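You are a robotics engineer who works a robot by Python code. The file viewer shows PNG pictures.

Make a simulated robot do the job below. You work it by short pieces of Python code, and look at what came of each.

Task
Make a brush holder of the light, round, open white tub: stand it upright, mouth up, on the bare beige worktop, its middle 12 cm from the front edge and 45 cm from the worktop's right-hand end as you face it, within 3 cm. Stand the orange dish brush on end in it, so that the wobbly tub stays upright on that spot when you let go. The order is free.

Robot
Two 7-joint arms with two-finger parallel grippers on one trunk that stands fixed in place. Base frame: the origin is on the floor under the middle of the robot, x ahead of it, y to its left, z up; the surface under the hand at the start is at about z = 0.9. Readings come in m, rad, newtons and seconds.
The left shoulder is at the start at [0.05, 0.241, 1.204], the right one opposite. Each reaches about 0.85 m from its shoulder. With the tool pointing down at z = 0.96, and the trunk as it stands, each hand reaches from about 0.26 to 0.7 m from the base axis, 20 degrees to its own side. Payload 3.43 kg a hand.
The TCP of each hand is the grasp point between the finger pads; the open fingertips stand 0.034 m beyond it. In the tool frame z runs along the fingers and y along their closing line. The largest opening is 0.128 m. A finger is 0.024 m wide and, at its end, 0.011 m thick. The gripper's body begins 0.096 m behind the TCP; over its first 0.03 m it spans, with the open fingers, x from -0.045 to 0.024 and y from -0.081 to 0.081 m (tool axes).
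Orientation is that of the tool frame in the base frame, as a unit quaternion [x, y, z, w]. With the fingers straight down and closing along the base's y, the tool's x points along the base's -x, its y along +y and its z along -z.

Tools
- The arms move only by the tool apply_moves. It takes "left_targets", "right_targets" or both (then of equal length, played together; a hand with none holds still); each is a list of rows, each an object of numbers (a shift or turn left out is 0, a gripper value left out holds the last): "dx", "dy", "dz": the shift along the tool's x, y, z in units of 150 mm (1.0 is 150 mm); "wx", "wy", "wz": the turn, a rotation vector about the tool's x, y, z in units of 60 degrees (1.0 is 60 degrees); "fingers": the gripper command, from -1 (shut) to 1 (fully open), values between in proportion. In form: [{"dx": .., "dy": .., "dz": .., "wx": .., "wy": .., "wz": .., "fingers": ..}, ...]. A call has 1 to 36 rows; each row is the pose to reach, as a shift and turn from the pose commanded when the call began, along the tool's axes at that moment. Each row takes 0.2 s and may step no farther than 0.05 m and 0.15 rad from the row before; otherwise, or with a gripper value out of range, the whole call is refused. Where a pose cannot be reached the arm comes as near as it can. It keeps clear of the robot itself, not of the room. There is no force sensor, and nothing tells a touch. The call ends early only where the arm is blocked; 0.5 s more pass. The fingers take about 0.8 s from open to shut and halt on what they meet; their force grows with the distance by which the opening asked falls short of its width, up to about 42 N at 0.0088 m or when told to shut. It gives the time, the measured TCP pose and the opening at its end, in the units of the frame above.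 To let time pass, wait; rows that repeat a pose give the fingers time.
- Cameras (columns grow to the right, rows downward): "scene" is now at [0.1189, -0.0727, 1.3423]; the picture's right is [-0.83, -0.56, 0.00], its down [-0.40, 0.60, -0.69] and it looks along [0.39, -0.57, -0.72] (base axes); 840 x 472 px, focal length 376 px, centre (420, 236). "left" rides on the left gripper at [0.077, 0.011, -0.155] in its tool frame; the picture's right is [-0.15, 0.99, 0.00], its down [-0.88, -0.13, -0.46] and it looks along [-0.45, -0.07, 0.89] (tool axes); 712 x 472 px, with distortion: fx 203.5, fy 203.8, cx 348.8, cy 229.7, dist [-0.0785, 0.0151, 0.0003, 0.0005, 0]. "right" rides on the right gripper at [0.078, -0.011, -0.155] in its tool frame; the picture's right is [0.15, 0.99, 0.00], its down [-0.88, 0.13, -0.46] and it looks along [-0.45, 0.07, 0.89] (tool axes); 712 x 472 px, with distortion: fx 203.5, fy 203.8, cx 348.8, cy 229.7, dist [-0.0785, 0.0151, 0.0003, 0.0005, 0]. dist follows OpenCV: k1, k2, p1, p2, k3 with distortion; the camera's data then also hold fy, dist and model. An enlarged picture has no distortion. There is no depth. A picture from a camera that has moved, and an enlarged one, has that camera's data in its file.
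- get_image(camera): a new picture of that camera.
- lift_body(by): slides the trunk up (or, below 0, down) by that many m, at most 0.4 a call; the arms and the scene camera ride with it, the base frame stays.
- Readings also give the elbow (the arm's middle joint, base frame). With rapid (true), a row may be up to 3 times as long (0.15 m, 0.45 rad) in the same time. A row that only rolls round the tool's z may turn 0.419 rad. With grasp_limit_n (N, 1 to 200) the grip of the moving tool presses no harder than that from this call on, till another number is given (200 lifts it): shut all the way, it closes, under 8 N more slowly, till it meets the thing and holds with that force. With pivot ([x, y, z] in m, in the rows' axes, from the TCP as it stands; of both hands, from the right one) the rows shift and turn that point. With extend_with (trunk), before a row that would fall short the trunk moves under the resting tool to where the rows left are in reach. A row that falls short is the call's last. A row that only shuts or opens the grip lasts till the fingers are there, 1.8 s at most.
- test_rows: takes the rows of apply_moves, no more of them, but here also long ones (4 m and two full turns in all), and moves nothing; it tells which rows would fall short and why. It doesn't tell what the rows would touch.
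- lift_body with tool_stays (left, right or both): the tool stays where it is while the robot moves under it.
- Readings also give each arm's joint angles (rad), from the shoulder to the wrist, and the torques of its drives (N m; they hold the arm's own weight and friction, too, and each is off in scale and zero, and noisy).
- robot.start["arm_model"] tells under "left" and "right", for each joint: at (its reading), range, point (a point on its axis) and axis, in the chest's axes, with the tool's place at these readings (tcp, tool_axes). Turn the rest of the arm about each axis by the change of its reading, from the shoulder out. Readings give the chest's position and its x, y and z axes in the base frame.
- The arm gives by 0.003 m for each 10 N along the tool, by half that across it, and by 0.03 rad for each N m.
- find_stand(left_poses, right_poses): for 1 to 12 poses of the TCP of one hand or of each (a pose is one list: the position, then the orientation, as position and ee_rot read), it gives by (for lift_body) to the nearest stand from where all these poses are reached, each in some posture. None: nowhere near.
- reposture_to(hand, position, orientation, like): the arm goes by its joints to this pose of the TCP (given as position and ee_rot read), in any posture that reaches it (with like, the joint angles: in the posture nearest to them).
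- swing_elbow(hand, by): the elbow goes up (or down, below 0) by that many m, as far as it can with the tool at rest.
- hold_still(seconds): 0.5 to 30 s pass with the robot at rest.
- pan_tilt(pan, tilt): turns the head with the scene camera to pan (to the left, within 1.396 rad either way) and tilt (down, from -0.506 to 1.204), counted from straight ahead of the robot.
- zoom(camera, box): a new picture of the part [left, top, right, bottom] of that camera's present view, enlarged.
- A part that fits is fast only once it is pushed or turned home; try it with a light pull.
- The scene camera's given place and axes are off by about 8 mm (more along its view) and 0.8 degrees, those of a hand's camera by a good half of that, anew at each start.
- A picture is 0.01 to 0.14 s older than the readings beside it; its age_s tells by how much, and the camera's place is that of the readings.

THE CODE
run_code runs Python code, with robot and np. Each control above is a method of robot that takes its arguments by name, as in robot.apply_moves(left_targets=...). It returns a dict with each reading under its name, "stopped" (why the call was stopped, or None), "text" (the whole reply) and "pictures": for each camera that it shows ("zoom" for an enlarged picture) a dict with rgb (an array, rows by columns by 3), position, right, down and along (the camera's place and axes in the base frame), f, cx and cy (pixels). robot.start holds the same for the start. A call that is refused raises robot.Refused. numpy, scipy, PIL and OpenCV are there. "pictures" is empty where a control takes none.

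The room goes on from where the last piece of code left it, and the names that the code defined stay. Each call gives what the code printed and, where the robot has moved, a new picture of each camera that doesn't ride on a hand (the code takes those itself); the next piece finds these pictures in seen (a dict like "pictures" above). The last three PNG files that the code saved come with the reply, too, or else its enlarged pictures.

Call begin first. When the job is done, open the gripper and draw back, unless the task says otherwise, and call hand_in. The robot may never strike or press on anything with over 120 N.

Request:
begin()

```text
The code runs in /workdir/runs/start0.
time: 0.0
left_position: [0.3722, -0.0178, 1.2437]
left_ee_rot: [-0.002, 1.0, -0.001, 0.0]
left_finger_gap: 0.128
left_joint angles: [2.213, 0.126, -1.48, 1.374, -0.958, 1.833, -1.777]
left_joint torques: [10.46, 1.61, 4.75, -2.82, -0.01, -0.01, 0.13]
left_elbow: [0.295, 0.259, 1.3906]
right_position: [0.3382, -0.5064, 1.2442]
right_ee_rot: [0.0, 1.0, 0.0, 0.0]
right_finger_gap: 0.128
right_joint angles: [2.201, -0.122, 1.405, 1.466, 0.949, 1.838, 1.658]
right_joint torques: [11.24, -4.1, -5.84, -1.31, 0.28, 0.11, -0.04]
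right_elbow: [0.3002, -0.2217, 1.3876]
trunk travel left (down, up): [-0.375, 0.026]
chest position: [-0.0001, -0.0004, 1.2032]
chest axes: [[1.0, -0.0002, 0.0], [0.0002, 1.0, 0.0], [0.0, 0.0, 1.0]]
head pan, tilt: [-0.979, 0.806]
at 0 s; pictures: scene
```

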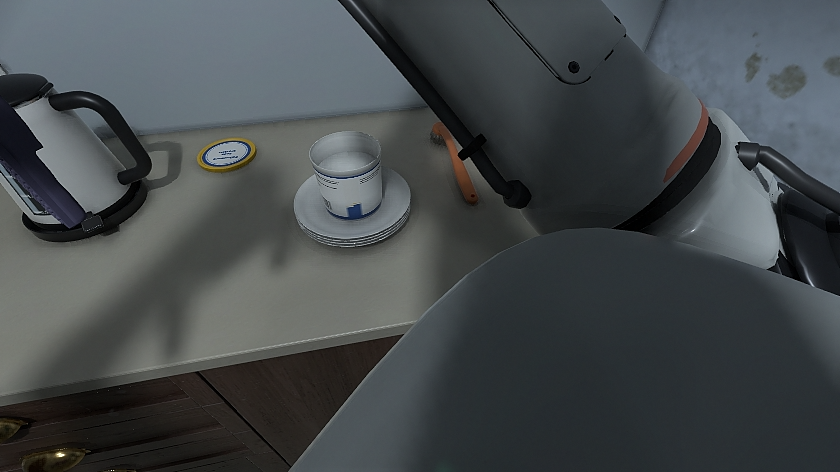

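```python
import pprint
from PIL import Image
s=robot.start
for k,v in s.items():
    if k not in('pictures','text'): print(k); pprint.pprint(v)
print({k:{a:b for a,b in v.items() if a!='rgb'} for k,v in s['pictures'].items()})
for c in ['left','right']:
    r=robot.get_image(camera=c)
    p=r['pictures'][c]
    Image.fromarray(p['rgb']).save(f'{c}.png')
    print({a:b for a,b in p.items() if a!='rgb'})
```

```text
stopped
None
time
0.0
left_position
[0.3722, -0.0178, 1.2437]
left_ee_rot
[-0.002, 1.0, -0.001, 0.0]
left_finger_gap
0.128
left_joint angles
[2.213, 0.126, -1.48, 1.374, -0.958, 1.833, -1.777]
left_joint torques
[10.46, 1.61, 4.75, -2.82, -0.01, -0.01, 0.13]
left_elbow
[0.295, 0.259, 1.3906]
right_position
[0.3382, -0.5064, 1.2442]
right_ee_rot
[0.0, 1.0, 0.0, 0.0]
right_finger_gap
0.128
right_joint angles
[2.201, -0.122, 1.405, 1.466, 0.949, 1.838, 1.658]
right_joint torques
[11.24, -4.1, -5.84, -1.31, 0.28, 0.11, -0.04]
right_elbow
[0.3002, -0.2217, 1.3876]
trunk travel left (down, up)
[-0.375, 0.026]
chest position
[-0.0001, -0.0004, 1.2032]
chest axes
[[1.0, -0.0002, 0.0], [0.0002, 1.0, 0.0], [0.0, 0.0, 1.0]]
head pan, tilt
[-0.979, 0.806]
arm_model
{'left': {'at': [2.21325,
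                 0.12497,
                 -1.47969,
                 1.37392,
                 -0.95888,
                 1.83329,
                 -1.77727],
          'axis': [[0.0, -1.0, 0.0],
                   [-0.5991, 0.0, 0.8007],
                   [-0.7944, -0.1247, -0.5945],
                   [0.6057, -0.0903, -0.7905],
                   [-0.1994, 0.9446, -0.2607],
                   [0.9785, 0.2064, -0.0005],
                   [0.0002, 0.0013, 1.0]],
          'point': [[0.05, 0.1768, 0.0],
                    [0.05, 0.2412, 0.0],
                    [0.1239, 0.2527, 0.0553],
                    [0.2972, 0.26, 0.1872],
                    [0.3317, 0.1757, 0.2233],
                    [0.3724, -0.017, 0.2765],
                    [0.3724, -0.0171, 0.2215]],
          'range': [[-1.15192, 2.96706],
                    [-0.40143, 2.56563],
                    [-2.56563, 2.56563],
                    [0.03491, 2.51327],
                    [-2.86234, 2.86234],
                    [-2.00713, 2.00713],
                    [-3.00197, 3.00197]],
          'slides': [False, False, False, False, False, False, False],
          'tcp': [0.3723, -0.0173, 0.0405],
          'tool_axes': [[-1.0, -0.0015, 0.0002],
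                        [-0.0015, 1.0, -0.0013],
                        [-0.0002, -0.0013, -1.0]]},
 'right': {'at': [2.20173, -0.1227, 1.40464, 1.4659, 0.95033, 1.83853, 1.65806],
           'axis': [[0.0, -1.0, 0.0],
                    [0.5899, 0.0, -0.8075],
                    [0.8014, 0.1225, 0.5854],
                    [0.5981, -0.1641, -0.7845],
                    [0.0839, -0.9606, 0.2649],
                    [0.9962, 0.087, 0.0001],
                    [0.0001, -0.0003, -1.0]],
           'point': [[0.05, -0.1767, 0.0],
                     [0.05, -0.2411, 0.0],
                     [0.1245, -0.2298, 0.0544],
                     [0.2984, -0.2228, 0.1856],
                     [0.3224, -0.3105, 0.2222],
                     [0.3395, -0.5065, 0.2763],
                     [0.3396, -0.5065, 0.2213]],
           'range': [[-1.15192, 2.96706],
                     [-0.40143, 2.56563],
                     [-2.56563, 2.56563],
                     [0.03491, 2.51327],
                     [-2.86234, 2.86234],
                     [-2.00713, 2.00713],
                     [-3.00197, 3.00197]],
           'slides': [False, False, False, False, False, False, False],
           'tcp': [0.3396, -0.5065, 0.0403],
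           'tool_axes': [[-1.0, 0.0001, -0.0001],
                         [0.0001, 1.0, -0.0003],
                         [0.0001, -0.0003, -1.0]]}}
{'scene': {'position': array([ 0.1189, -0.0727,  1.3423]), 'right': array([-0.8303, -0.5574,  0.    ]), 'down': array([-0.402 ,  0.5989, -0.6926]), 'along': array([ 0.386 , -0.575 , -0.7213]), 'f': 375.5, 'cx': 420.0, 'cy': 236.0, 'age_s': 0.022}, 'right': {'position': array([ 0.2618, -0.518 ,  1.3997]), 'right': array([-1.465e-01,  9.892e-01, -4.000e-04]), 'down': array([0.8804, 0.1306, 0.456 ]), 'along': array([ 0.4511,  0.0664, -0.89  ]), 'f': 203.5, 'cx': 348.8, 'cy': 229.7, 'fy': 203.8, 'dist': array([-0.0785,  0.0151,  0.0003,  0.0005,  0.    ]), 'model': 'radial', 'age_s': 0.041}, 'left': {'position': array([ 0.2935, -0.0072,  1.3997]), 'right': array([ 1.455e-01,  9.893e-01, -9.000e-04]), 'down': array([ 0.8805, -0.1291,  0.4561]), 'along': array([ 0.4511, -0.0672, -0.8899]), 'f': 203.5, 'cx': 348.8, 'cy': 229.7, 'fy': 203.8, 'dist': array([-0.0785,  0.0151,  0.0003,  0.0005,  0.    ]), 'model': 'radial', 'age_s': 0.049}}
{'position': array([ 0.2935, -0.0072,  1.3997]), 'right': array([ 1.455e-01,  9.893e-01, -9.000e-04]), 'down': array([ 0.8805, -0.1291,  0.4561]), 'along': array([ 0.4511, -0.0672, -0.8899]), 'f': 203.5, 'cx': 348.8, 'cy': 229.7, 'fy': 203.8, 'dist': array([-0.0785,  0.0151,  0.0003,  0.0005,  0.    ]), 'model': 'radial', 'age_s': 0.049}
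{'position': array([ 0.2618, -0.518 ,  1.3997]), 'right': array([-1.465e-01,  9.892e-01, -4.000e-04]), 'down': array([0.8804, 0.1306, 0.456 ]), 'along': array([ 0.4511,  0.0664, -0.89  ]), 'f': 203.5, 'cx': 348.8, 'cy': 229.7, 'fy': 203.8, 'dist': array([-0.0785,  0.0151,  0.0003,  0.0005,  0.    ]), 'model': 'radial', 'age_s': 0.041}
at 0 s; pictures: left.png, right.png
```

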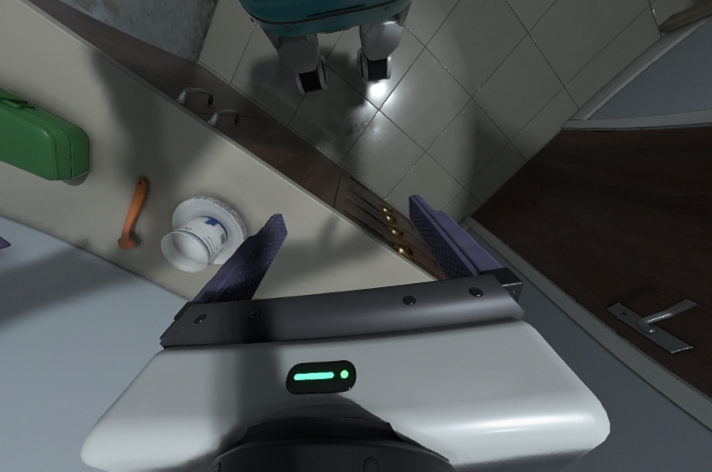

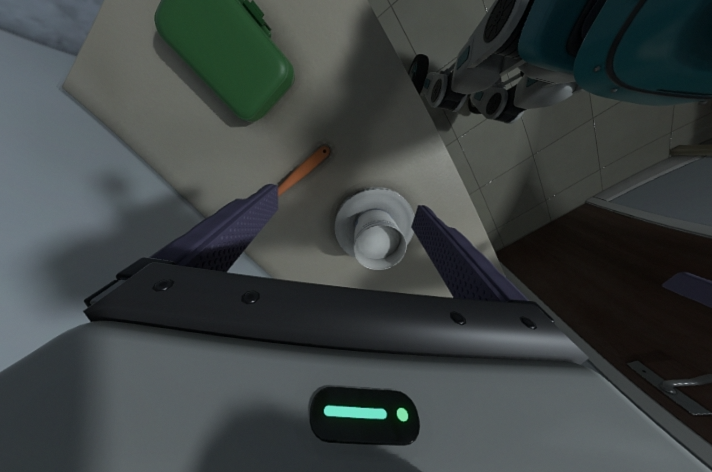

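```python
import cv2
from scipy.spatial.transform import Rotation as R
np.set_printoptions(precision=4,suppress=True)
def ray(p,u,v):
    if 'dist' in p and p['dist'] is not None:
        K=np.array([[p['f'],0,p['cx']],[0,p.get('fy',p['f']),p['cy']],[0,0,1]])
        x,y=cv2.undistortPointsIter(np.array([[[u,v]]],float),K,np.array(p['dist'],float),None,None,(3,100,1e-9))[0,0]
    else:
        x,y=(u-p['cx'])/p['f'],(v-p['cy'])/p['f']
    d=np.array(p['along'])+x*np.array(p['right'])+y*np.array(p['down'])
    return d/np.linalg.norm(d)
def onz(p,u,v,z):
    d=ray(p,u,v);o=np.array(p['position']);return o+d*(z-o[2])/d[2]
def proj(p,X):
    X=np.asarray(X,float);D=X-np.array(p['position'])
    zc=D@np.array(p['along']);x=D@np.array(p['right'])/zc;y=D@np.array(p['down'])/zc
    if 'dist' in p and p['dist'] is not None:
        k1,k2,p1,p2,k3=p['dist'];r2=x*x+y*y;c=1+k1*r2+k2*r2*r2+k3*r2**3
        x,y=x*c+2*p1*x*y+p2*(r2+2*x*x),y*c+p1*(r2+2*y*y)+2*p2*x*y
    u=p['cx']+p['f']*x;v=p['cy']+p.get('fy',p['f'])*y
    u=np.where(zc>0.01,u,-1e4)
    return np.stack([u,v],-1)
def tri(obs):
    A=np.zeros((3,3));b=np.zeros(3)
    for p,u,v in obs:
        d=ray(p,u,v);M=np.eye(3)-np.outer(d,d);A+=M;b+=M@np.array(p['position'])
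    X=np.linalg.solve(A,b)
    return X,[np.round(proj(p,X)-[u,v],1) for p,u,v in obs]
def top(p,z,xr=(-0.3,0.9),yr=(-1.1,0.3),s=700,gain=1.6):
    xs=np.arange(xr[1],xr[0],-1/s);ys=np.arange(yr[1],yr[0],-1/s)
    X,Y=np.meshgrid(xs,ys,indexing='ij')
    uv=proj(p,np.stack([X,Y,np.full_like(X,z)],-1)).astype(np.float32)
    im=cv2.remap(p['rgb'],uv[...,0],uv[...,1],cv2.INTER_CUBIC)
    im=np.clip(im*gain,0,255).astype(np.uint8).copy()
    for x in np.arange(np.ceil(xr[0]*10)/10,xr[1],0.1):
        r=int((xr[1]-x)*s);cv2.line(im,(0,r),(im.shape[1],r),(0,120,255),1);cv2.putText(im,f'{x:.1f}',(2,r-2),0,0.4,(255,255,0),1)
    for y in np.arange(np.ceil(yr[0]*10)/10,yr[1],0.1):
        c=int((yr[1]-y)*s);cv2.line(im,(c,0),(c,im.shape[0]),(0,120,255),1);cv2.putText(im,f'{y:.1f}',(c+2,12),0,0.4,(255,255,0),1)
    return im
def save(im,n,gain=1.0,sc=1):
    if isinstance(im,dict): im=im['rgb']
    im=np.clip(im*float(gain),0,255).astype(np.uint8)
    if sc!=1: im=cv2.resize(im,None,fx=sc,fy=sc,interpolation=cv2.INTER_CUBIC)
    Image.fromarray(im).save(n+'.png')
def pic(c): return robot.get_image(camera=c)['pictures'][c]
def zoom(c,box): return robot.zoom(camera=c,box=list(box))['pictures']['zoom']
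S0=s['pictures']['scene'];R0=pic('right');L0=pic('left')
save(top(S0,0.9),'a');save(top(R0,0.9),'b');save(top(L0,0.9),'c')
```

```text
at 0 s; pictures: a.png, b.png, c.png
```

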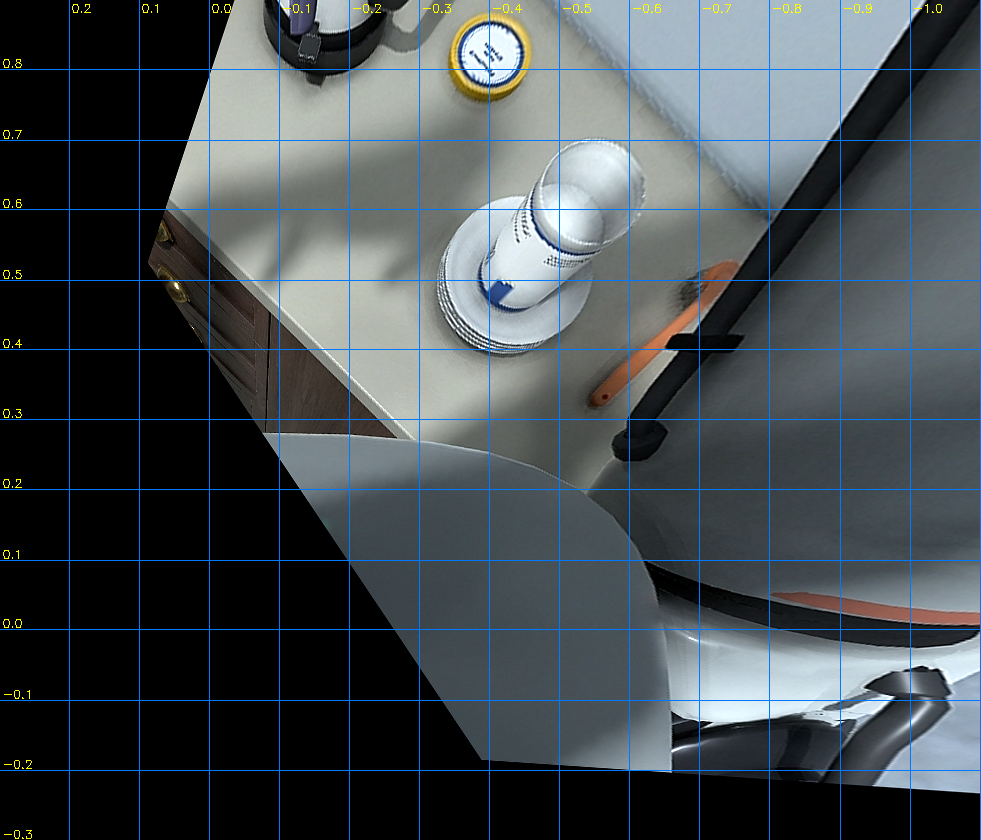

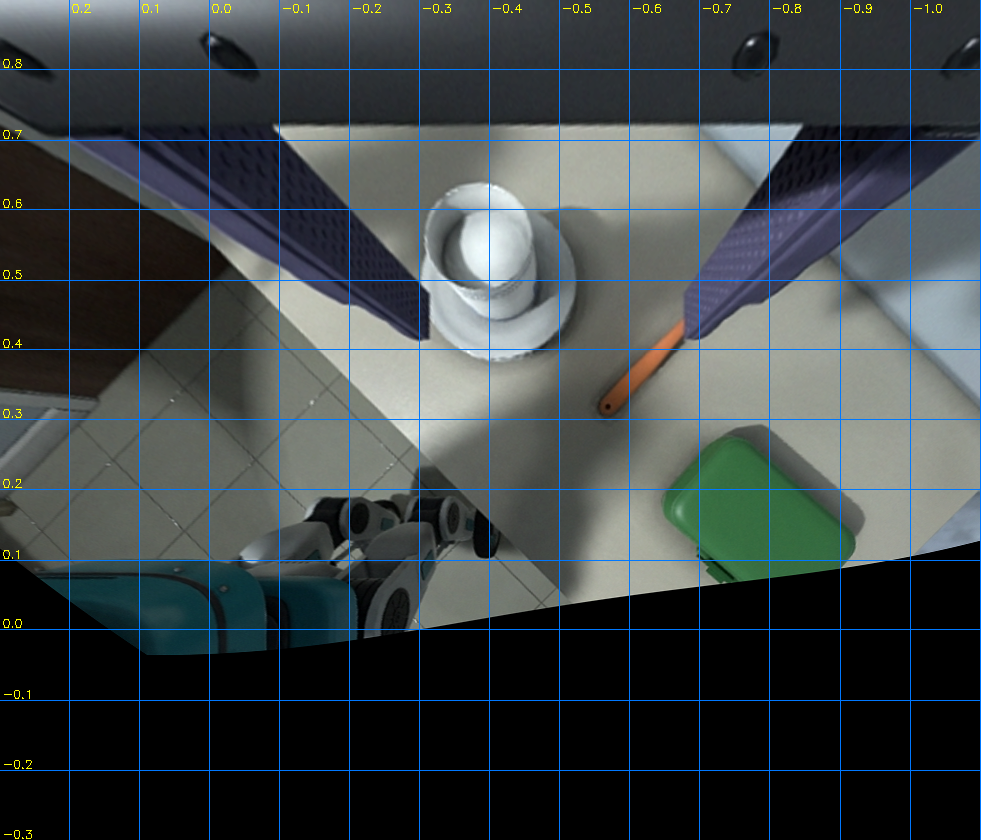

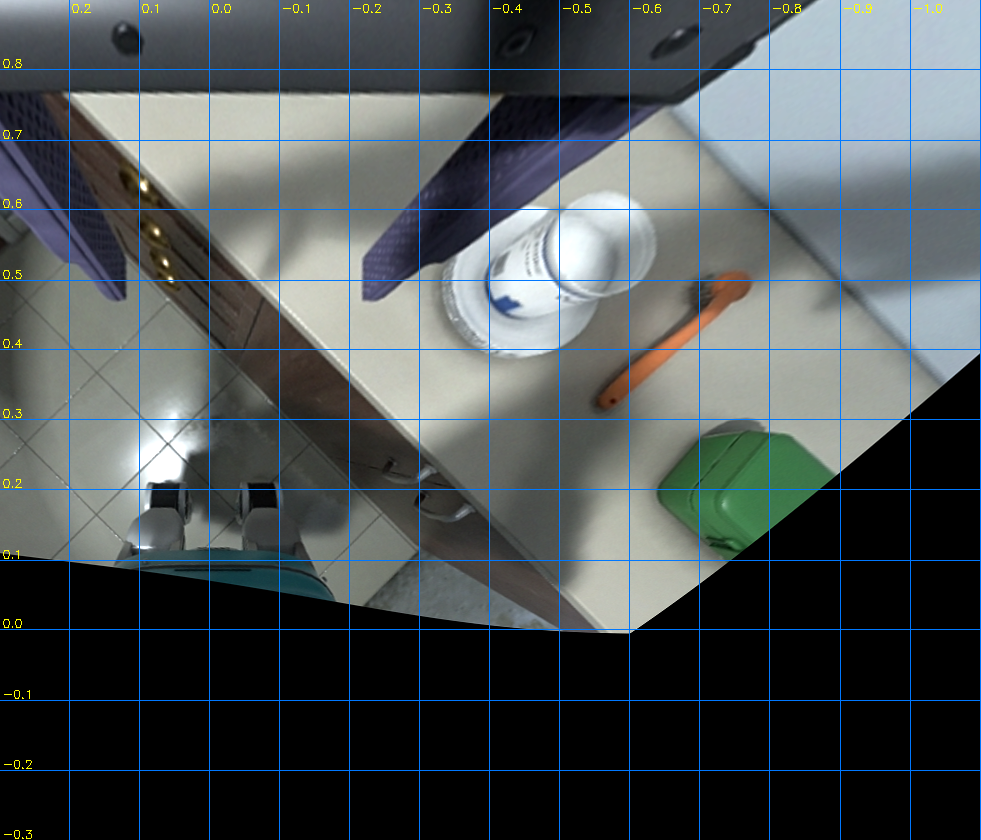

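```python
Z1=zoom('scene',(270,100,510,260));save(Z1,'a',1.4)
Z2=zoom('left',(90,160,270,290));save(Z2,'b',1.4)
Z3=zoom('right',(260,130,440,290));save(Z3,'c',1.4)
print({a:b for a,b in Z1.items() if a!='rgb'},Z1['rgb'].shape)
print({a:b for a,b in Z2.items() if a!='rgb'},Z2['rgb'].shape)
print({a:b for a,b in Z3.items() if a!='rgb'},Z3['rgb'].shape)
```

```text
{'position': array([ 0.1189, -0.0727,  1.3423]), 'right': array([-0.8303, -0.5574,  0.    ]), 'down': array([-0.402 ,  0.5989, -0.6926]), 'along': array([ 0.386 , -0.575 , -0.7213]), 'f': 1107.7, 'cx': 508.5, 'cy': 401.2, 'age_s': 0.022} (472, 840, 3)
{'position': array([ 0.2935, -0.0072,  1.3997]), 'right': array([ 0.1455,  0.9893, -0.0009]), 'down': array([ 0.8805, -0.1291,  0.4561]), 'along': array([ 0.4511, -0.0672, -0.8899]), 'f': 670.0, 'cx': 961.3, 'cy': 255.0, 'age_s': 0.049} (475, 712, 3)
{'position': array([ 0.2618, -0.518 ,  1.3997]), 'right': array([-0.1465,  0.9892, -0.0004]), 'down': array([0.8804, 0.1306, 0.456 ]), 'along': array([ 0.4511,  0.0664, -0.89  ]), 'f': 587.1, 'cx': 352.5, 'cy': 297.2, 'age_s': 0.041} (475, 712, 3)
at 0 s; pictures: a.png, b.png, c.png
```

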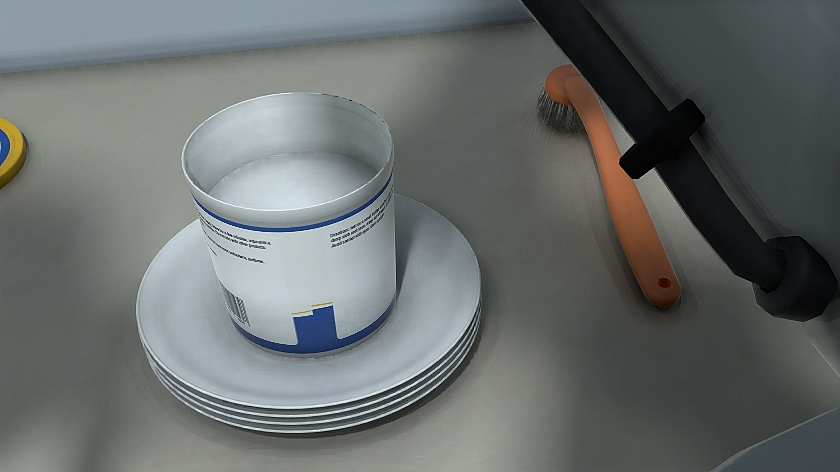

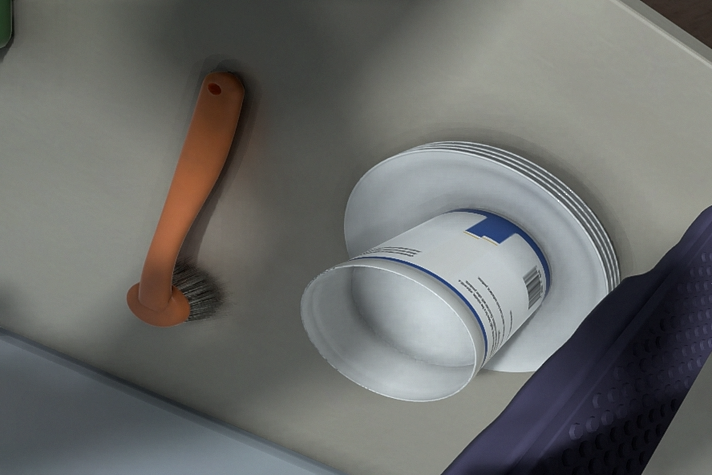

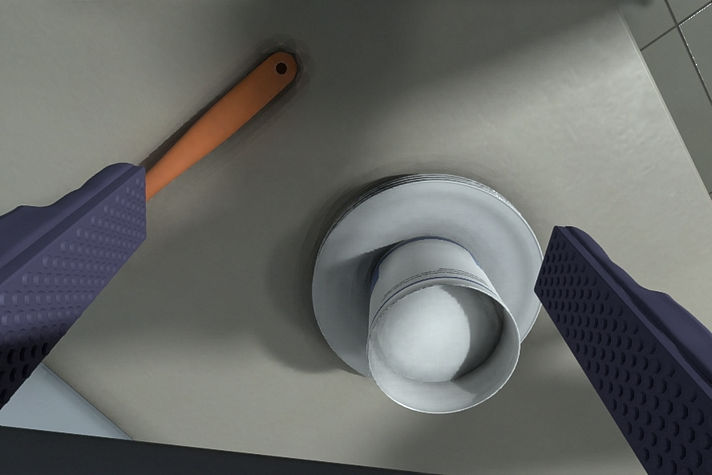

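```python
from scipy.optimize import least_squares
def fitcirc(obs,x0,fixz=None):
    def res(q):
        z=q[2] if fixz is None else fixz
        out=[]
        th=np.linspace(0,2*np.pi,1441)
        C=np.stack([q[0]+q[3]*np.cos(th),q[1]+q[3]*np.sin(th),np.full_like(th,z)],-1)
        for p,pts in obs:
            uv=proj(p,C)
            for a in pts:
                d=np.linalg.norm(uv-a,axis=1);i=d.argmin();j=(i+1)%1440
                t=uv[j]-uv[i%1440];t/=np.linalg.norm(t)
                e=np.array(a)-uv[i];out.append(e[0]*t[1]-e[1]*t[0])
        return np.array(out)
    r=least_squares(res,x0,diff_step=1e-4)
    return r.x,np.sqrt(np.mean(r.fun**2))
rim=[(Z1,[(182,157),(300,93),(393,145),(280,210),(220,113),(360,103),(210,196),(360,191)]),
(Z2,[(302,305),(350,264),(420,281),(478,355),(425,401),(345,373)]),
(Z3,[(368,345),(440,283),(520,340),(443,412),(390,395),(500,392)])]
print('rim',fitcirc(rim,[0.48,-0.42,1.04,0.055]))
foot=[(Z1,[(240,335),(270,351),(310,357),(355,347),(388,322)]),(Z2,[(465,208),(510,221),(540,252),(550,285)]),(Z3,[(378,265),(420,238),(460,246)])]
print('foot',fitcirc(foot,[0.48,-0.42,.93,0.05]))
inner=[(Z1,[(212,187),(250,161),(305,152),(350,158),(377,172)]),(Z2,[(350,290),(365,330),(400,358),(445,368)]),(Z3,[(372,340),(400,373),(440,382),(480,366),(502,325)])]
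print('inner',fitcirc(inner,[0.48,-0.42,.98,0.05]))
sau=[(Z1,[(137,310),(165,250),(480,280),(440,215),(300,409),(200,385),(420,372)]),(Z2,[(346,220),(380,165),(440,148),(540,183),(605,280)]),(Z3,[(313,280),(440,180),(350,215),(530,225),(340,350)])]
print('saucer',fitcirc(sau,[0.48,-0.42,.94,0.09]))
print('hole',tri([(Z1,665,283),(Z2,215,89),(Z3,282,68)]))
print('head',tri([(Z1,566,78),(Z2,152,303)]))
```

```text
rim (array([ 0.4856, -0.4166,  1.0243,  0.055 ]), np.float64(5.2620312539454765))
foot (array([ 0.4862, -0.4189,  0.9173,  0.0476]), np.float64(4.409689901938604))
inner (array([ 0.4863, -0.4177,  0.9861,  0.0546]), np.float64(6.676555989860724))
saucer (array([ 0.4843, -0.4176,  0.9312,  0.098 ]), np.float64(4.17644977396181))
hole (array([ 0.3263, -0.5645,  0.9041]), [array([ 9.7, -3.2]), array([ 4.6, -4. ]), array([1.1, 8.9])])
head (array([ 0.4706, -0.6701,  0.9486]), [array([ 2. , -5.6]), array([ 7. , -2.4])])
at 0 s; pictures: none, as the robot has not moved
```

```python
r=robot.pan_tilt(pan=-0.6,tilt=0.1);Sa=pic('scene');save(Sa,'a',1.4)
r=robot.pan_tilt(pan=0.0,tilt=0.6);Sb=pic('scene');save(Sb,'b',1.4)
r=robot.pan_tilt(pan=-1.39,tilt=0.8);Sc=pic('scene');save(Sc,'c',1.4)
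print(r['text'])
```

```text
time: 4.8
left_position: [0.3722, -0.0177, 1.2437]
left_ee_rot: [-0.002, 1.0, -0.001, 0.0]
left_finger_gap: 0.128
left_joint angles: [2.213, 0.126, -1.48, 1.374, -0.958, 1.833, -1.777]
left_joint torques: [10.66, 1.56, 4.5, -3.02, 0.02, 0.0, 0.11]
left_elbow: [0.295, 0.259, 1.3906]
right_position: [0.3383, -0.5063, 1.2442]
right_ee_rot: [0.0, 1.0, 0.0, 0.0]
right_finger_gap: 0.128
right_joint angles: [2.201, -0.122, 1.405, 1.466, 0.949, 1.838, 1.658]
right_joint torques: [11.22, -4.17, -5.78, -1.33, 0.29, 0.11, -0.03]
right_elbow: [0.3002, -0.2217, 1.3876]
trunk travel left (down, up): [-0.375, 0.026]
chest position: [-0.0001, -0.0004, 1.2033]
chest axes: [[1.0, 0.0, 0.0], [0.0, 1.0, 0.0], [0.0, 0.0, 1.0]]
head pan, tilt: [-1.388, 0.799]
at 5 s; pictures: scene, a.png, b.png, c.png
```

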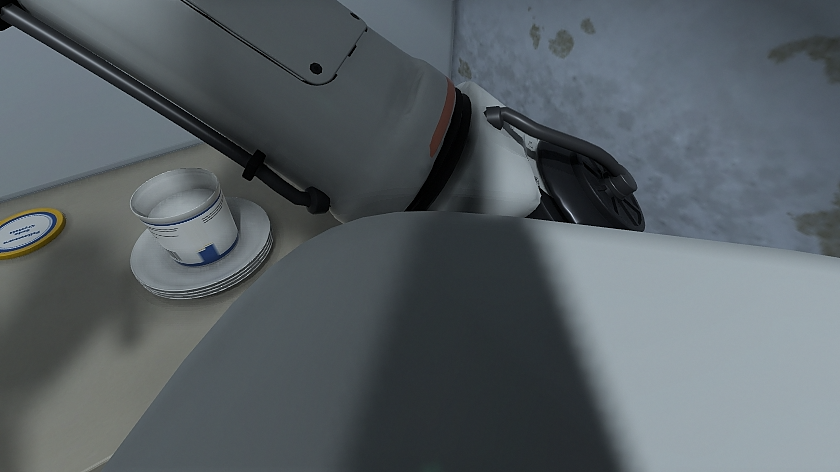

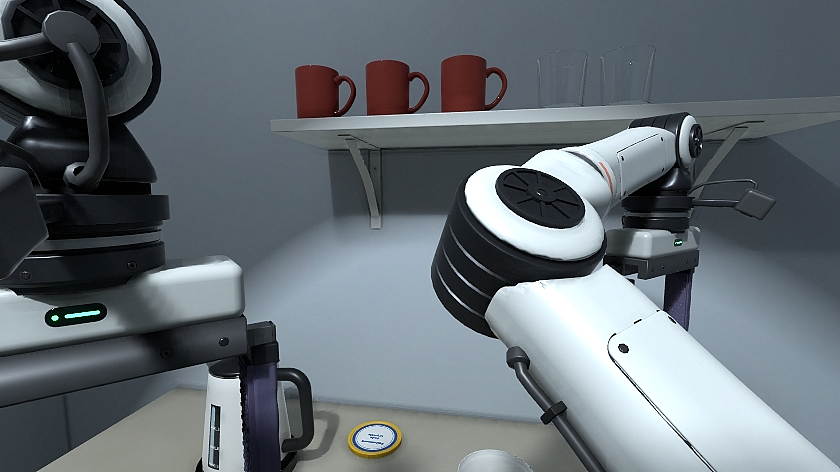

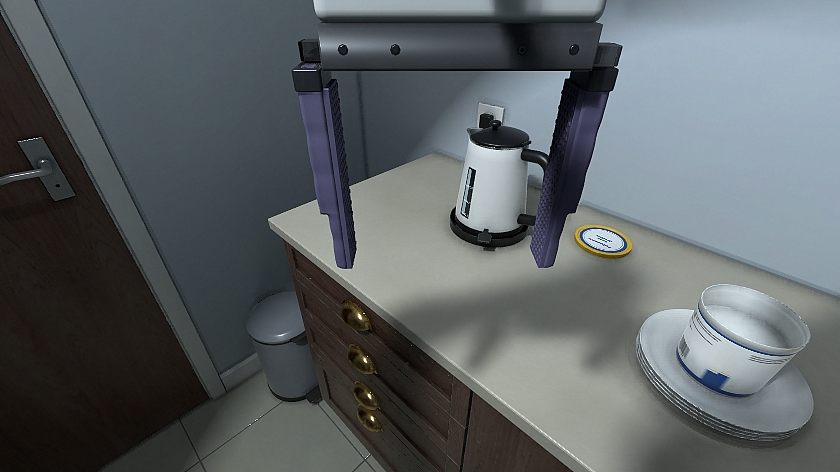

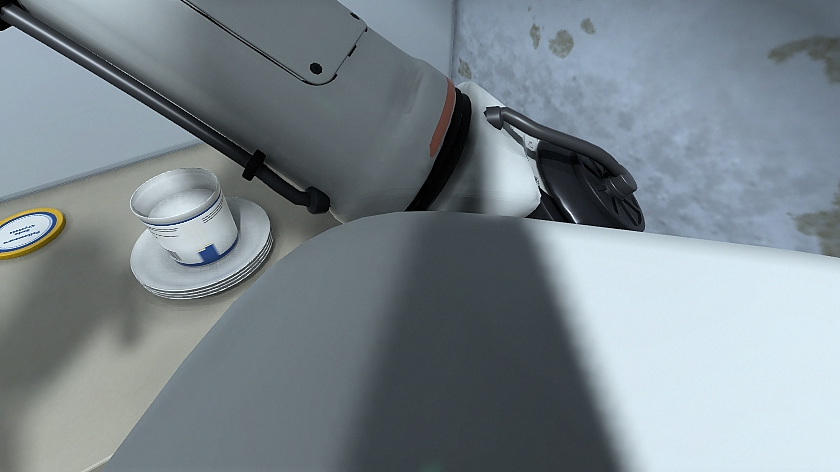

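```python
N=np.array([1,-1,0])/2**.5;T=np.array([-1,-1,0])/2**.5;Zh=np.array([0,0,1.])
def onplane(p,u,v,n,c):
    d=ray(p,u,v);o=np.array(p['position']);return o+d*(c-o@n)/(d@n)
def wt(X): X=np.asarray(X);return np.array([X@T,X@N,X[2]])
print('wall',wt(onz(Sa,330,402,0.9)),wt(onz(S0,200,126,0.9)))
a=onplane(Sa,330,150,N,0.99);print('shelf back',wt(a), wt(onplane(Sa,376,228,N,0.99)))
print('shelf front',wt(onz(Sa,272,131,a[2])),wt(onz(Sa,800,112,a[2])))
st={}
def upd(r):
    for k,v in r.items():
        if k not in('pictures','text'): st[k]=v
    return r
upd(r)
def pose(h): return np.array(st[h+'_position']),R.from_quat(st[h+'_ee_rot'])
def mkrows(h,wps,v=0.03,w=0.1,fingers=None,ease=True):
    p0,R0_=pose(h);rows=[];pa,Ra=p0,R0_
    for pb,Rb in wps:
        pb=np.array(pb,float);dr=(Ra.inv()*Rb).as_rotvec()
        n=max(1,int(np.ceil(max(np.linalg.norm(pb-pa)/v,np.linalg.norm(dr)/w))))
        for i in range(1,n+1):
            f=i/n;p=pa+(pb-pa)*f;Rr=Ra*R.from_rotvec(dr*f)
            d=R0_.inv().apply(p-p0)/0.15;ww=(R0_.inv()*Rr).as_rotvec()/(np.pi/3)
            row=dict(zip(['dx','dy','dz','wx','wy','wz'],map(float,[*d,*ww])))
            if fingers is not None: row['fingers']=fingers
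            rows.append(row)
        pa,Ra=pb,Rb
    return rows
def rep(h):
    p,Rr=pose(h)
    print(h,'pos',p,'wt',wt(p),'z',Rr.apply([0,0,1]),'y',Rr.apply([0,1,0]),'gap',st[h+'_finger_gap'],'\n   q',st[h+'_joint angles'],'elbow',st[h+'_elbow'],'chest z',st['chest position'][2],'stopped',st['stopped'])
def go(h,wps,v=0.03,w=0.1,fingers=None,**kw):
    rows=mkrows(h,wps,v,w,fingers)
    assert len(rows)<=36,len(rows)
    r=upd(robot.apply_moves(**{h+'_targets':rows},**kw));rep(h);return r
def test(h,wps,v=0.045,w=0.14):
    rows=mkrows(h,wps,v,w)
    if len(rows)>36: rows=mkrows(h,wps,v*3,w*3)
    print(robot.test_rows(**{h+'_targets':rows})['text'])
def down(yaw):  # fingers down; yaw 0 = start orientation
    return R.from_euler('z',yaw,degrees=True)*R.from_quat([0,1,0,0])
test('right',[([0.53,-0.41,1.13],down(0))])
test('right',[([0.1,-0.62,1.244],down(-45))])
```

```text
wall [-0.4586  0.9986  0.9   ] [-0.3743  0.9886  0.9   ]
shelf back [-0.439  0.99   1.526] [-0.3294  0.99    1.3447]
shelf front [-0.4317  0.74    1.526 ] [0.3298 0.7407 1.526 ]
every row is in reach
every row is in reach
at 5 s; pictures: scene
```

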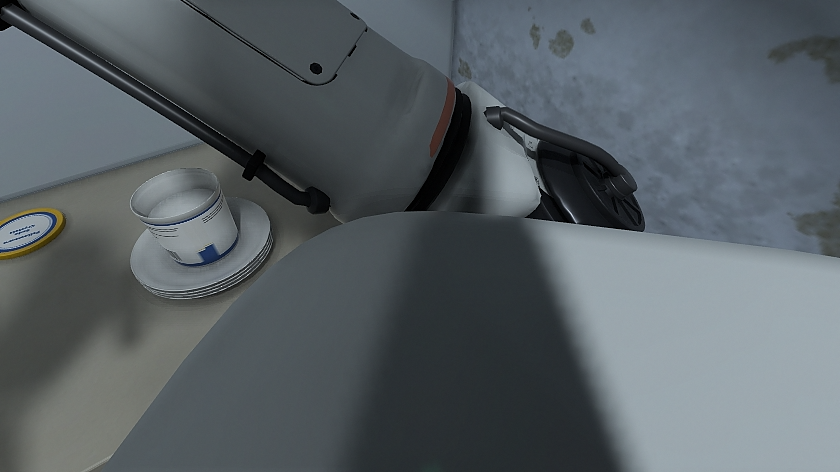

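```python
go('right',[([0.40,-0.47,1.16],down(0)),([0.53,-0.41,1.13],down(0))])
R1=pic('right');save(R1,'a',1.4)
c=proj(R1,[0.4856,-0.417,0.99]);print(c)
Z4=zoom('right',(c[0]-90,c[1]-60,c[0]+90,c[1]+60));save(Z4,'b',1.4)
```

```text
right pos [ 0.5289 -0.4102  1.1312] wt [-0.0839  0.664   1.1312] z [-0.002  0.002 -1.   ] y [0.002 1.    0.002] gap 0.128 
   q [1.911, -0.243, 1.597, 1.147, 1.285, 1.758, 2.215] elbow [0.3381, -0.1862, 1.3066] chest z 1.2037 stopped None
[347.3386 154.4033]
at 7 s; pictures: scene, a.png, b.png
```

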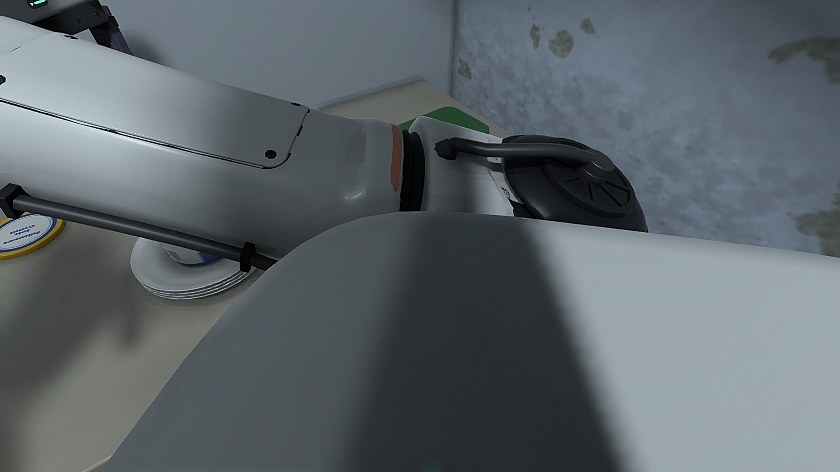

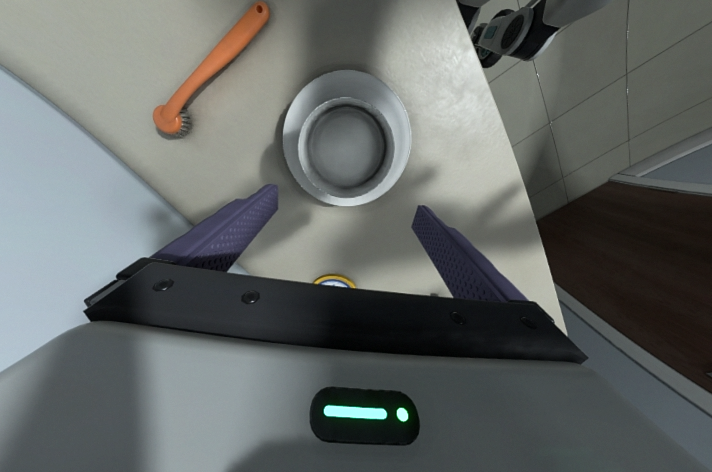

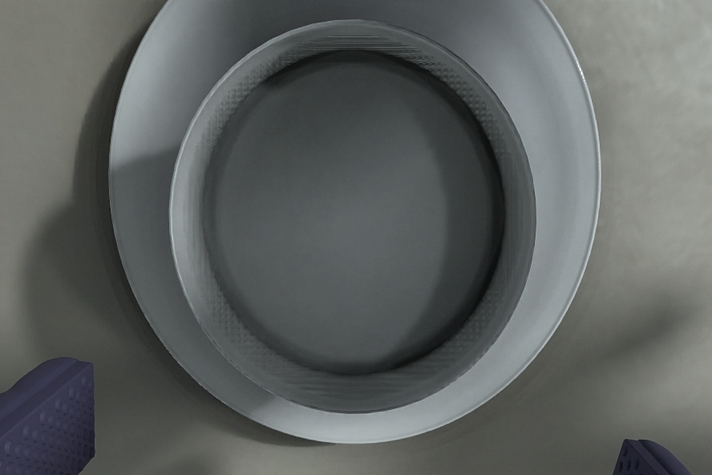

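```python
robot.pan_tilt(pan=-0.75,tilt=0.65)
S1=pic('scene');c=proj(S1,[0.4856,-0.417,0.975]);print(c)
Z5=zoom('scene',(c[0]-70,c[1]-55,c[0]+70,c[1]+55));save(Z5,'a',1.6)
L1=pic('left');c=proj(L1,[0.4856,-0.417,0.975]);print(c)
Z6=zoom('left',(c[0]-55,c[1]-40,c[0]+55,c[1]+40));save(Z6,'b',1.6)
save(Z4,'c',2.2,1.5)
```

```text
[432.509  240.3486]
[199.4964 240.9943]
at 8 s; pictures: scene, a.png, b.png, c.png
```

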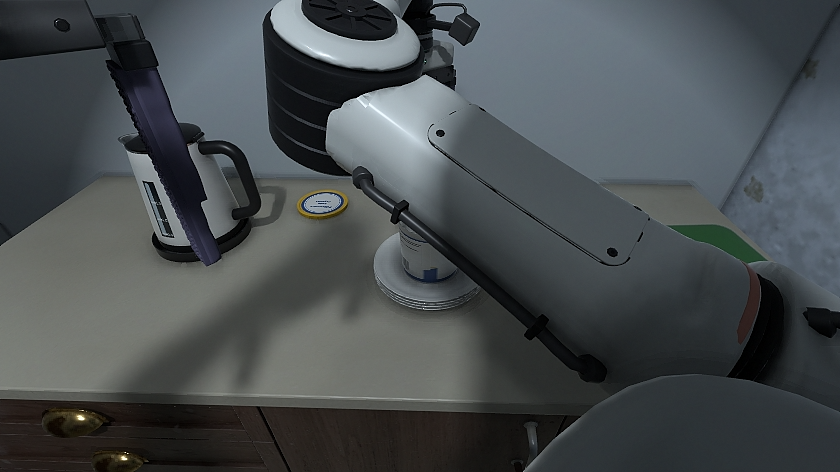

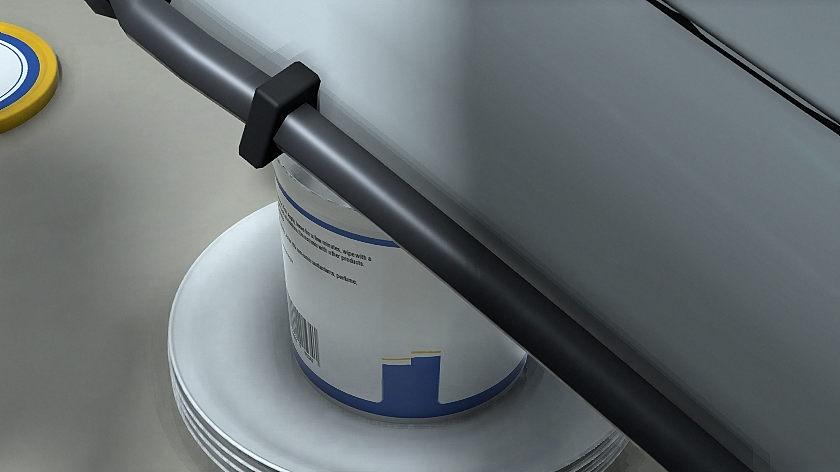

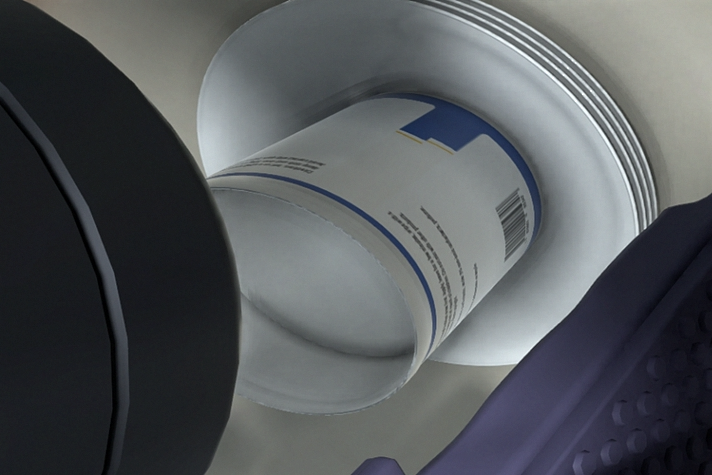

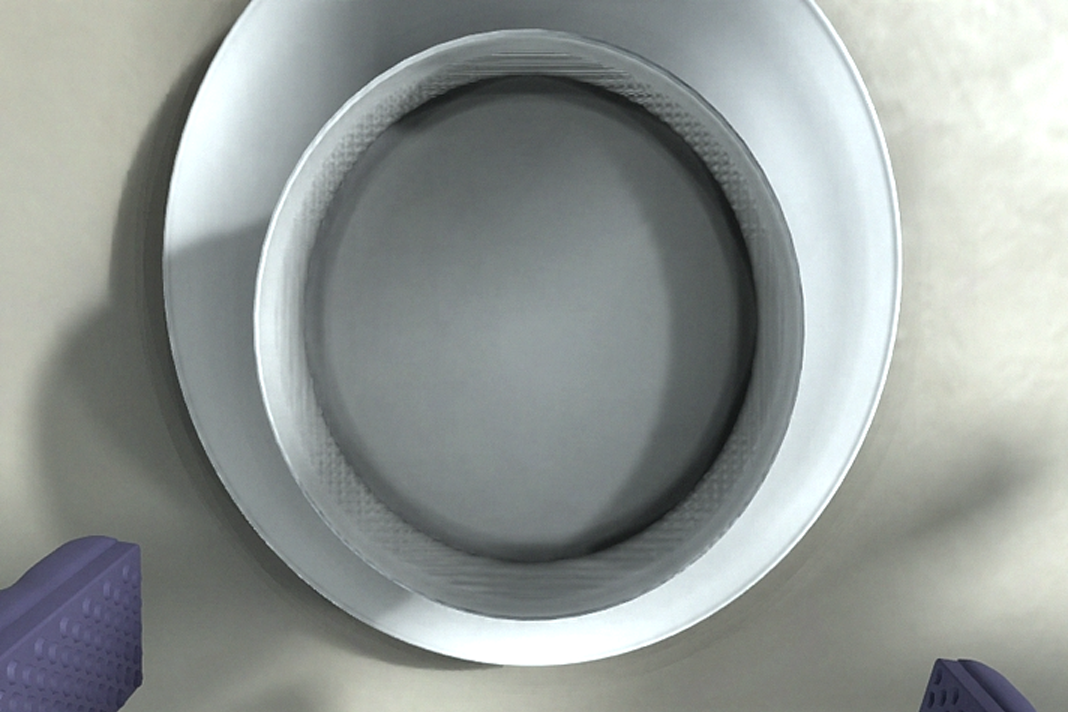

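```python
go('right',[([0.40,-0.47,1.17],down(0)),([0.27,-0.53,1.20],down(-45))])
R2=pic('right');save(R2,'a',1.5)
go('right',[([0.05,-0.62,1.20],down(-80))])
R3=pic('right');save(R3,'b',1.5)
```

```text
right pos [ 0.2703 -0.5296  1.2012] wt [0.1834 0.5656 1.2012] z [ 0.0029 -0.0034 -1.    ] y [ 0.7061  0.7081 -0.0003] gap 0.128 
   q [2.084, -0.061, 1.271, 1.712, 1.009, 1.785, 2.135] elbow [0.3164, -0.2401, 1.3632] chest z 1.2037 stopped None
right pos [ 0.0531 -0.6203  1.1987] wt [0.4011 0.4762 1.1987] z [-0.0018  0.0041 -1.    ] y [ 0.9846  0.1748 -0.001 ] gap 0.128 
   q [2.299, 0.457, 1.012, 1.646, 0.913, 1.672, 2.213] elbow [0.245, -0.3943, 1.3906] chest z 1.2042 stopped None
at 14 s; pictures: scene, a.png, b.png
```

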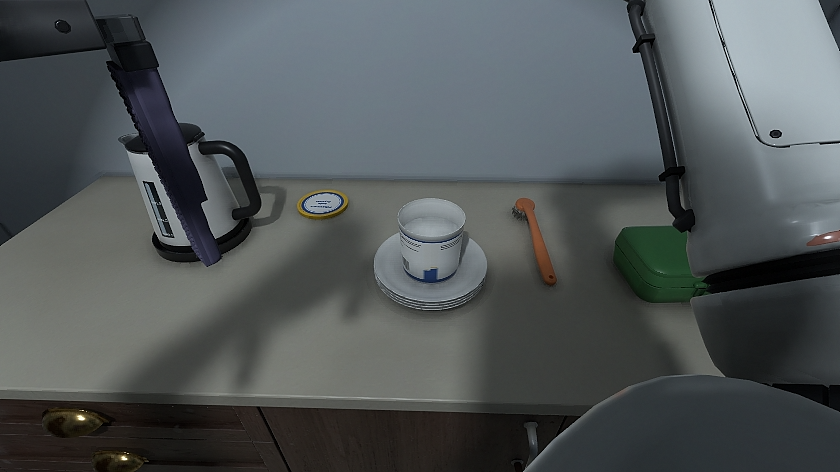

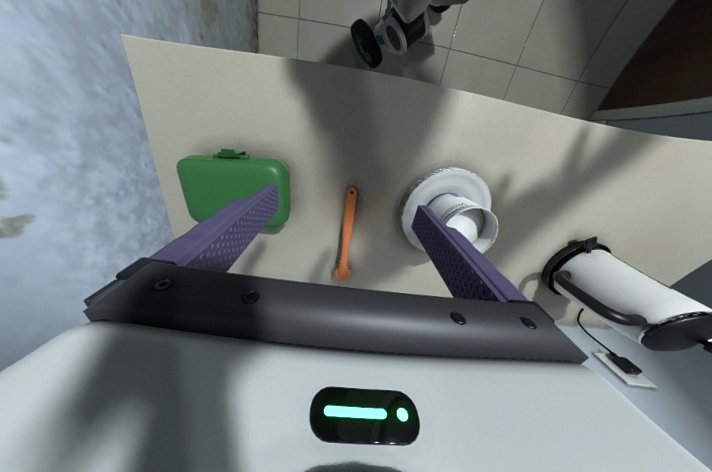

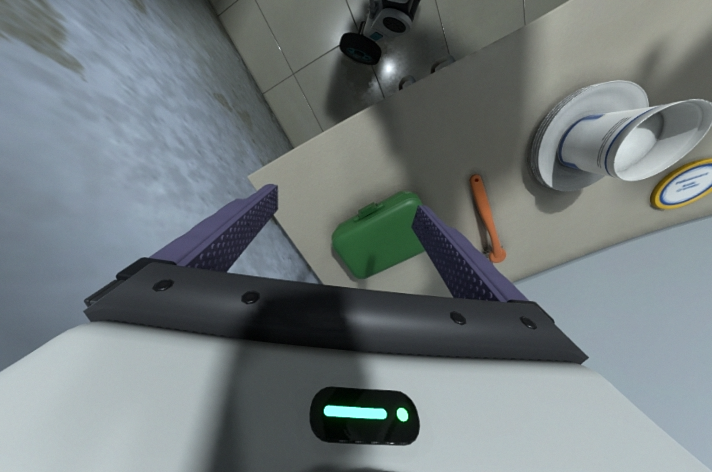

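```python
Z7=zoom('right',(200,130,320,210));save(Z7,'a',1.5)
print('corner',tri([(R2,121.5,34),(R3,247.5,177)]))
for z in (0.89,0.9):
    print(z)
    for p,pts in [(R2,[(121.5,34),(260,54),(450,88),(600,121),(155,160),(172,230)]),(R3,[(247.5,177),(325,130),(460,60),(540,15),(320,282)])]:
        for u,v in pts: print((u,v),wt(onz(p,u,v,z)))
def topw(p,z,tr=(-0.3,0.8),nr=(0.3,1.05),s=900,gain=1.5,step=0.05):
    ts=np.arange(tr[0],tr[1],1/s);ns=np.arange(nr[1],nr[0],-1/s)
    Nn,Tt=np.meshgrid(ns,ts,indexing='ij')
    X=Nn[...,None]*N+Tt[...,None]*T+z*Zh
    uv=proj(p,X).astype(np.float32)
    im=cv2.remap(p['rgb'],uv[...,0],uv[...,1],cv2.INTER_CUBIC)
    im=np.clip(im*gain,0,255).astype(np.uint8).copy()
    ov=im.copy()
    for n in np.arange(np.ceil(nr[0]/step)*step,nr[1],step):
        r=int(round((nr[1]-n)*s));cv2.line(ov,(0,r),(im.shape[1],r),(0,120,255),1);cv2.putText(im,f'{n:.2f}',(2,r-2),0,0.35,(255,255,0),1)
    for t in np.arange(np.ceil(tr[0]/step)*step,tr[1],step):
        c=int(round((t-tr[0])*s));cv2.line(ov,(c,0),(c,im.shape[0]),(0,120,255),1);cv2.putText(im,f'{t:.2f}',(c+2,12),0,0.35,(255,255,0),1)
    return cv2.addWeighted(im,0.65,ov,0.35,0)
save(topw(R2,0.9),'b');save(topw(R3,0.9),'c')
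```

```text
corner (array([-0.1511, -0.7025,  0.9228]), [array([ 0.2, -0.9]), array([0.1, 0.7])])
0.89
(121.5, 34) [0.6354 0.3839 0.89  ]
(260, 54) [0.3777 0.3839 0.89  ]
(450, 88) [0.0069 0.3848 0.89  ]
(600, 121) [-0.3472  0.3798  0.89  ]
(155, 160) [0.6343 0.6106 0.89  ]
(172, 230) [0.6379 0.7974 0.89  ]
(247.5, 177) [0.6207 0.3874 0.89  ]
(325, 130) [0.4121 0.3844 0.89  ]
(460, 60) [0.1224 0.3874 0.89  ]
(540, 15) [-0.026   0.3837  0.89  ]
(320, 282) [0.6265 0.7317 0.89  ]
0.9
(121.5, 34) [0.626  0.3861 0.9   ]
(260, 54) [0.3737 0.3861 0.9   ]
(450, 88) [0.0109 0.387  0.9   ]
(600, 121) [-0.3356  0.382   0.9   ]
(155, 160) [0.6249 0.6079 0.9   ]
(172, 230) [0.6284 0.7908 0.9   ]
(247.5, 177) [0.6153 0.3877 0.9   ]
(325, 130) [0.4112 0.3848 0.9   ]
(460, 60) [0.1277 0.3878 0.9   ]
(540, 15) [-0.0176  0.3841  0.9   ]
(320, 282) [0.6209 0.7247 0.9   ]
at 14 s; pictures: a.png, b.png, c.png
```

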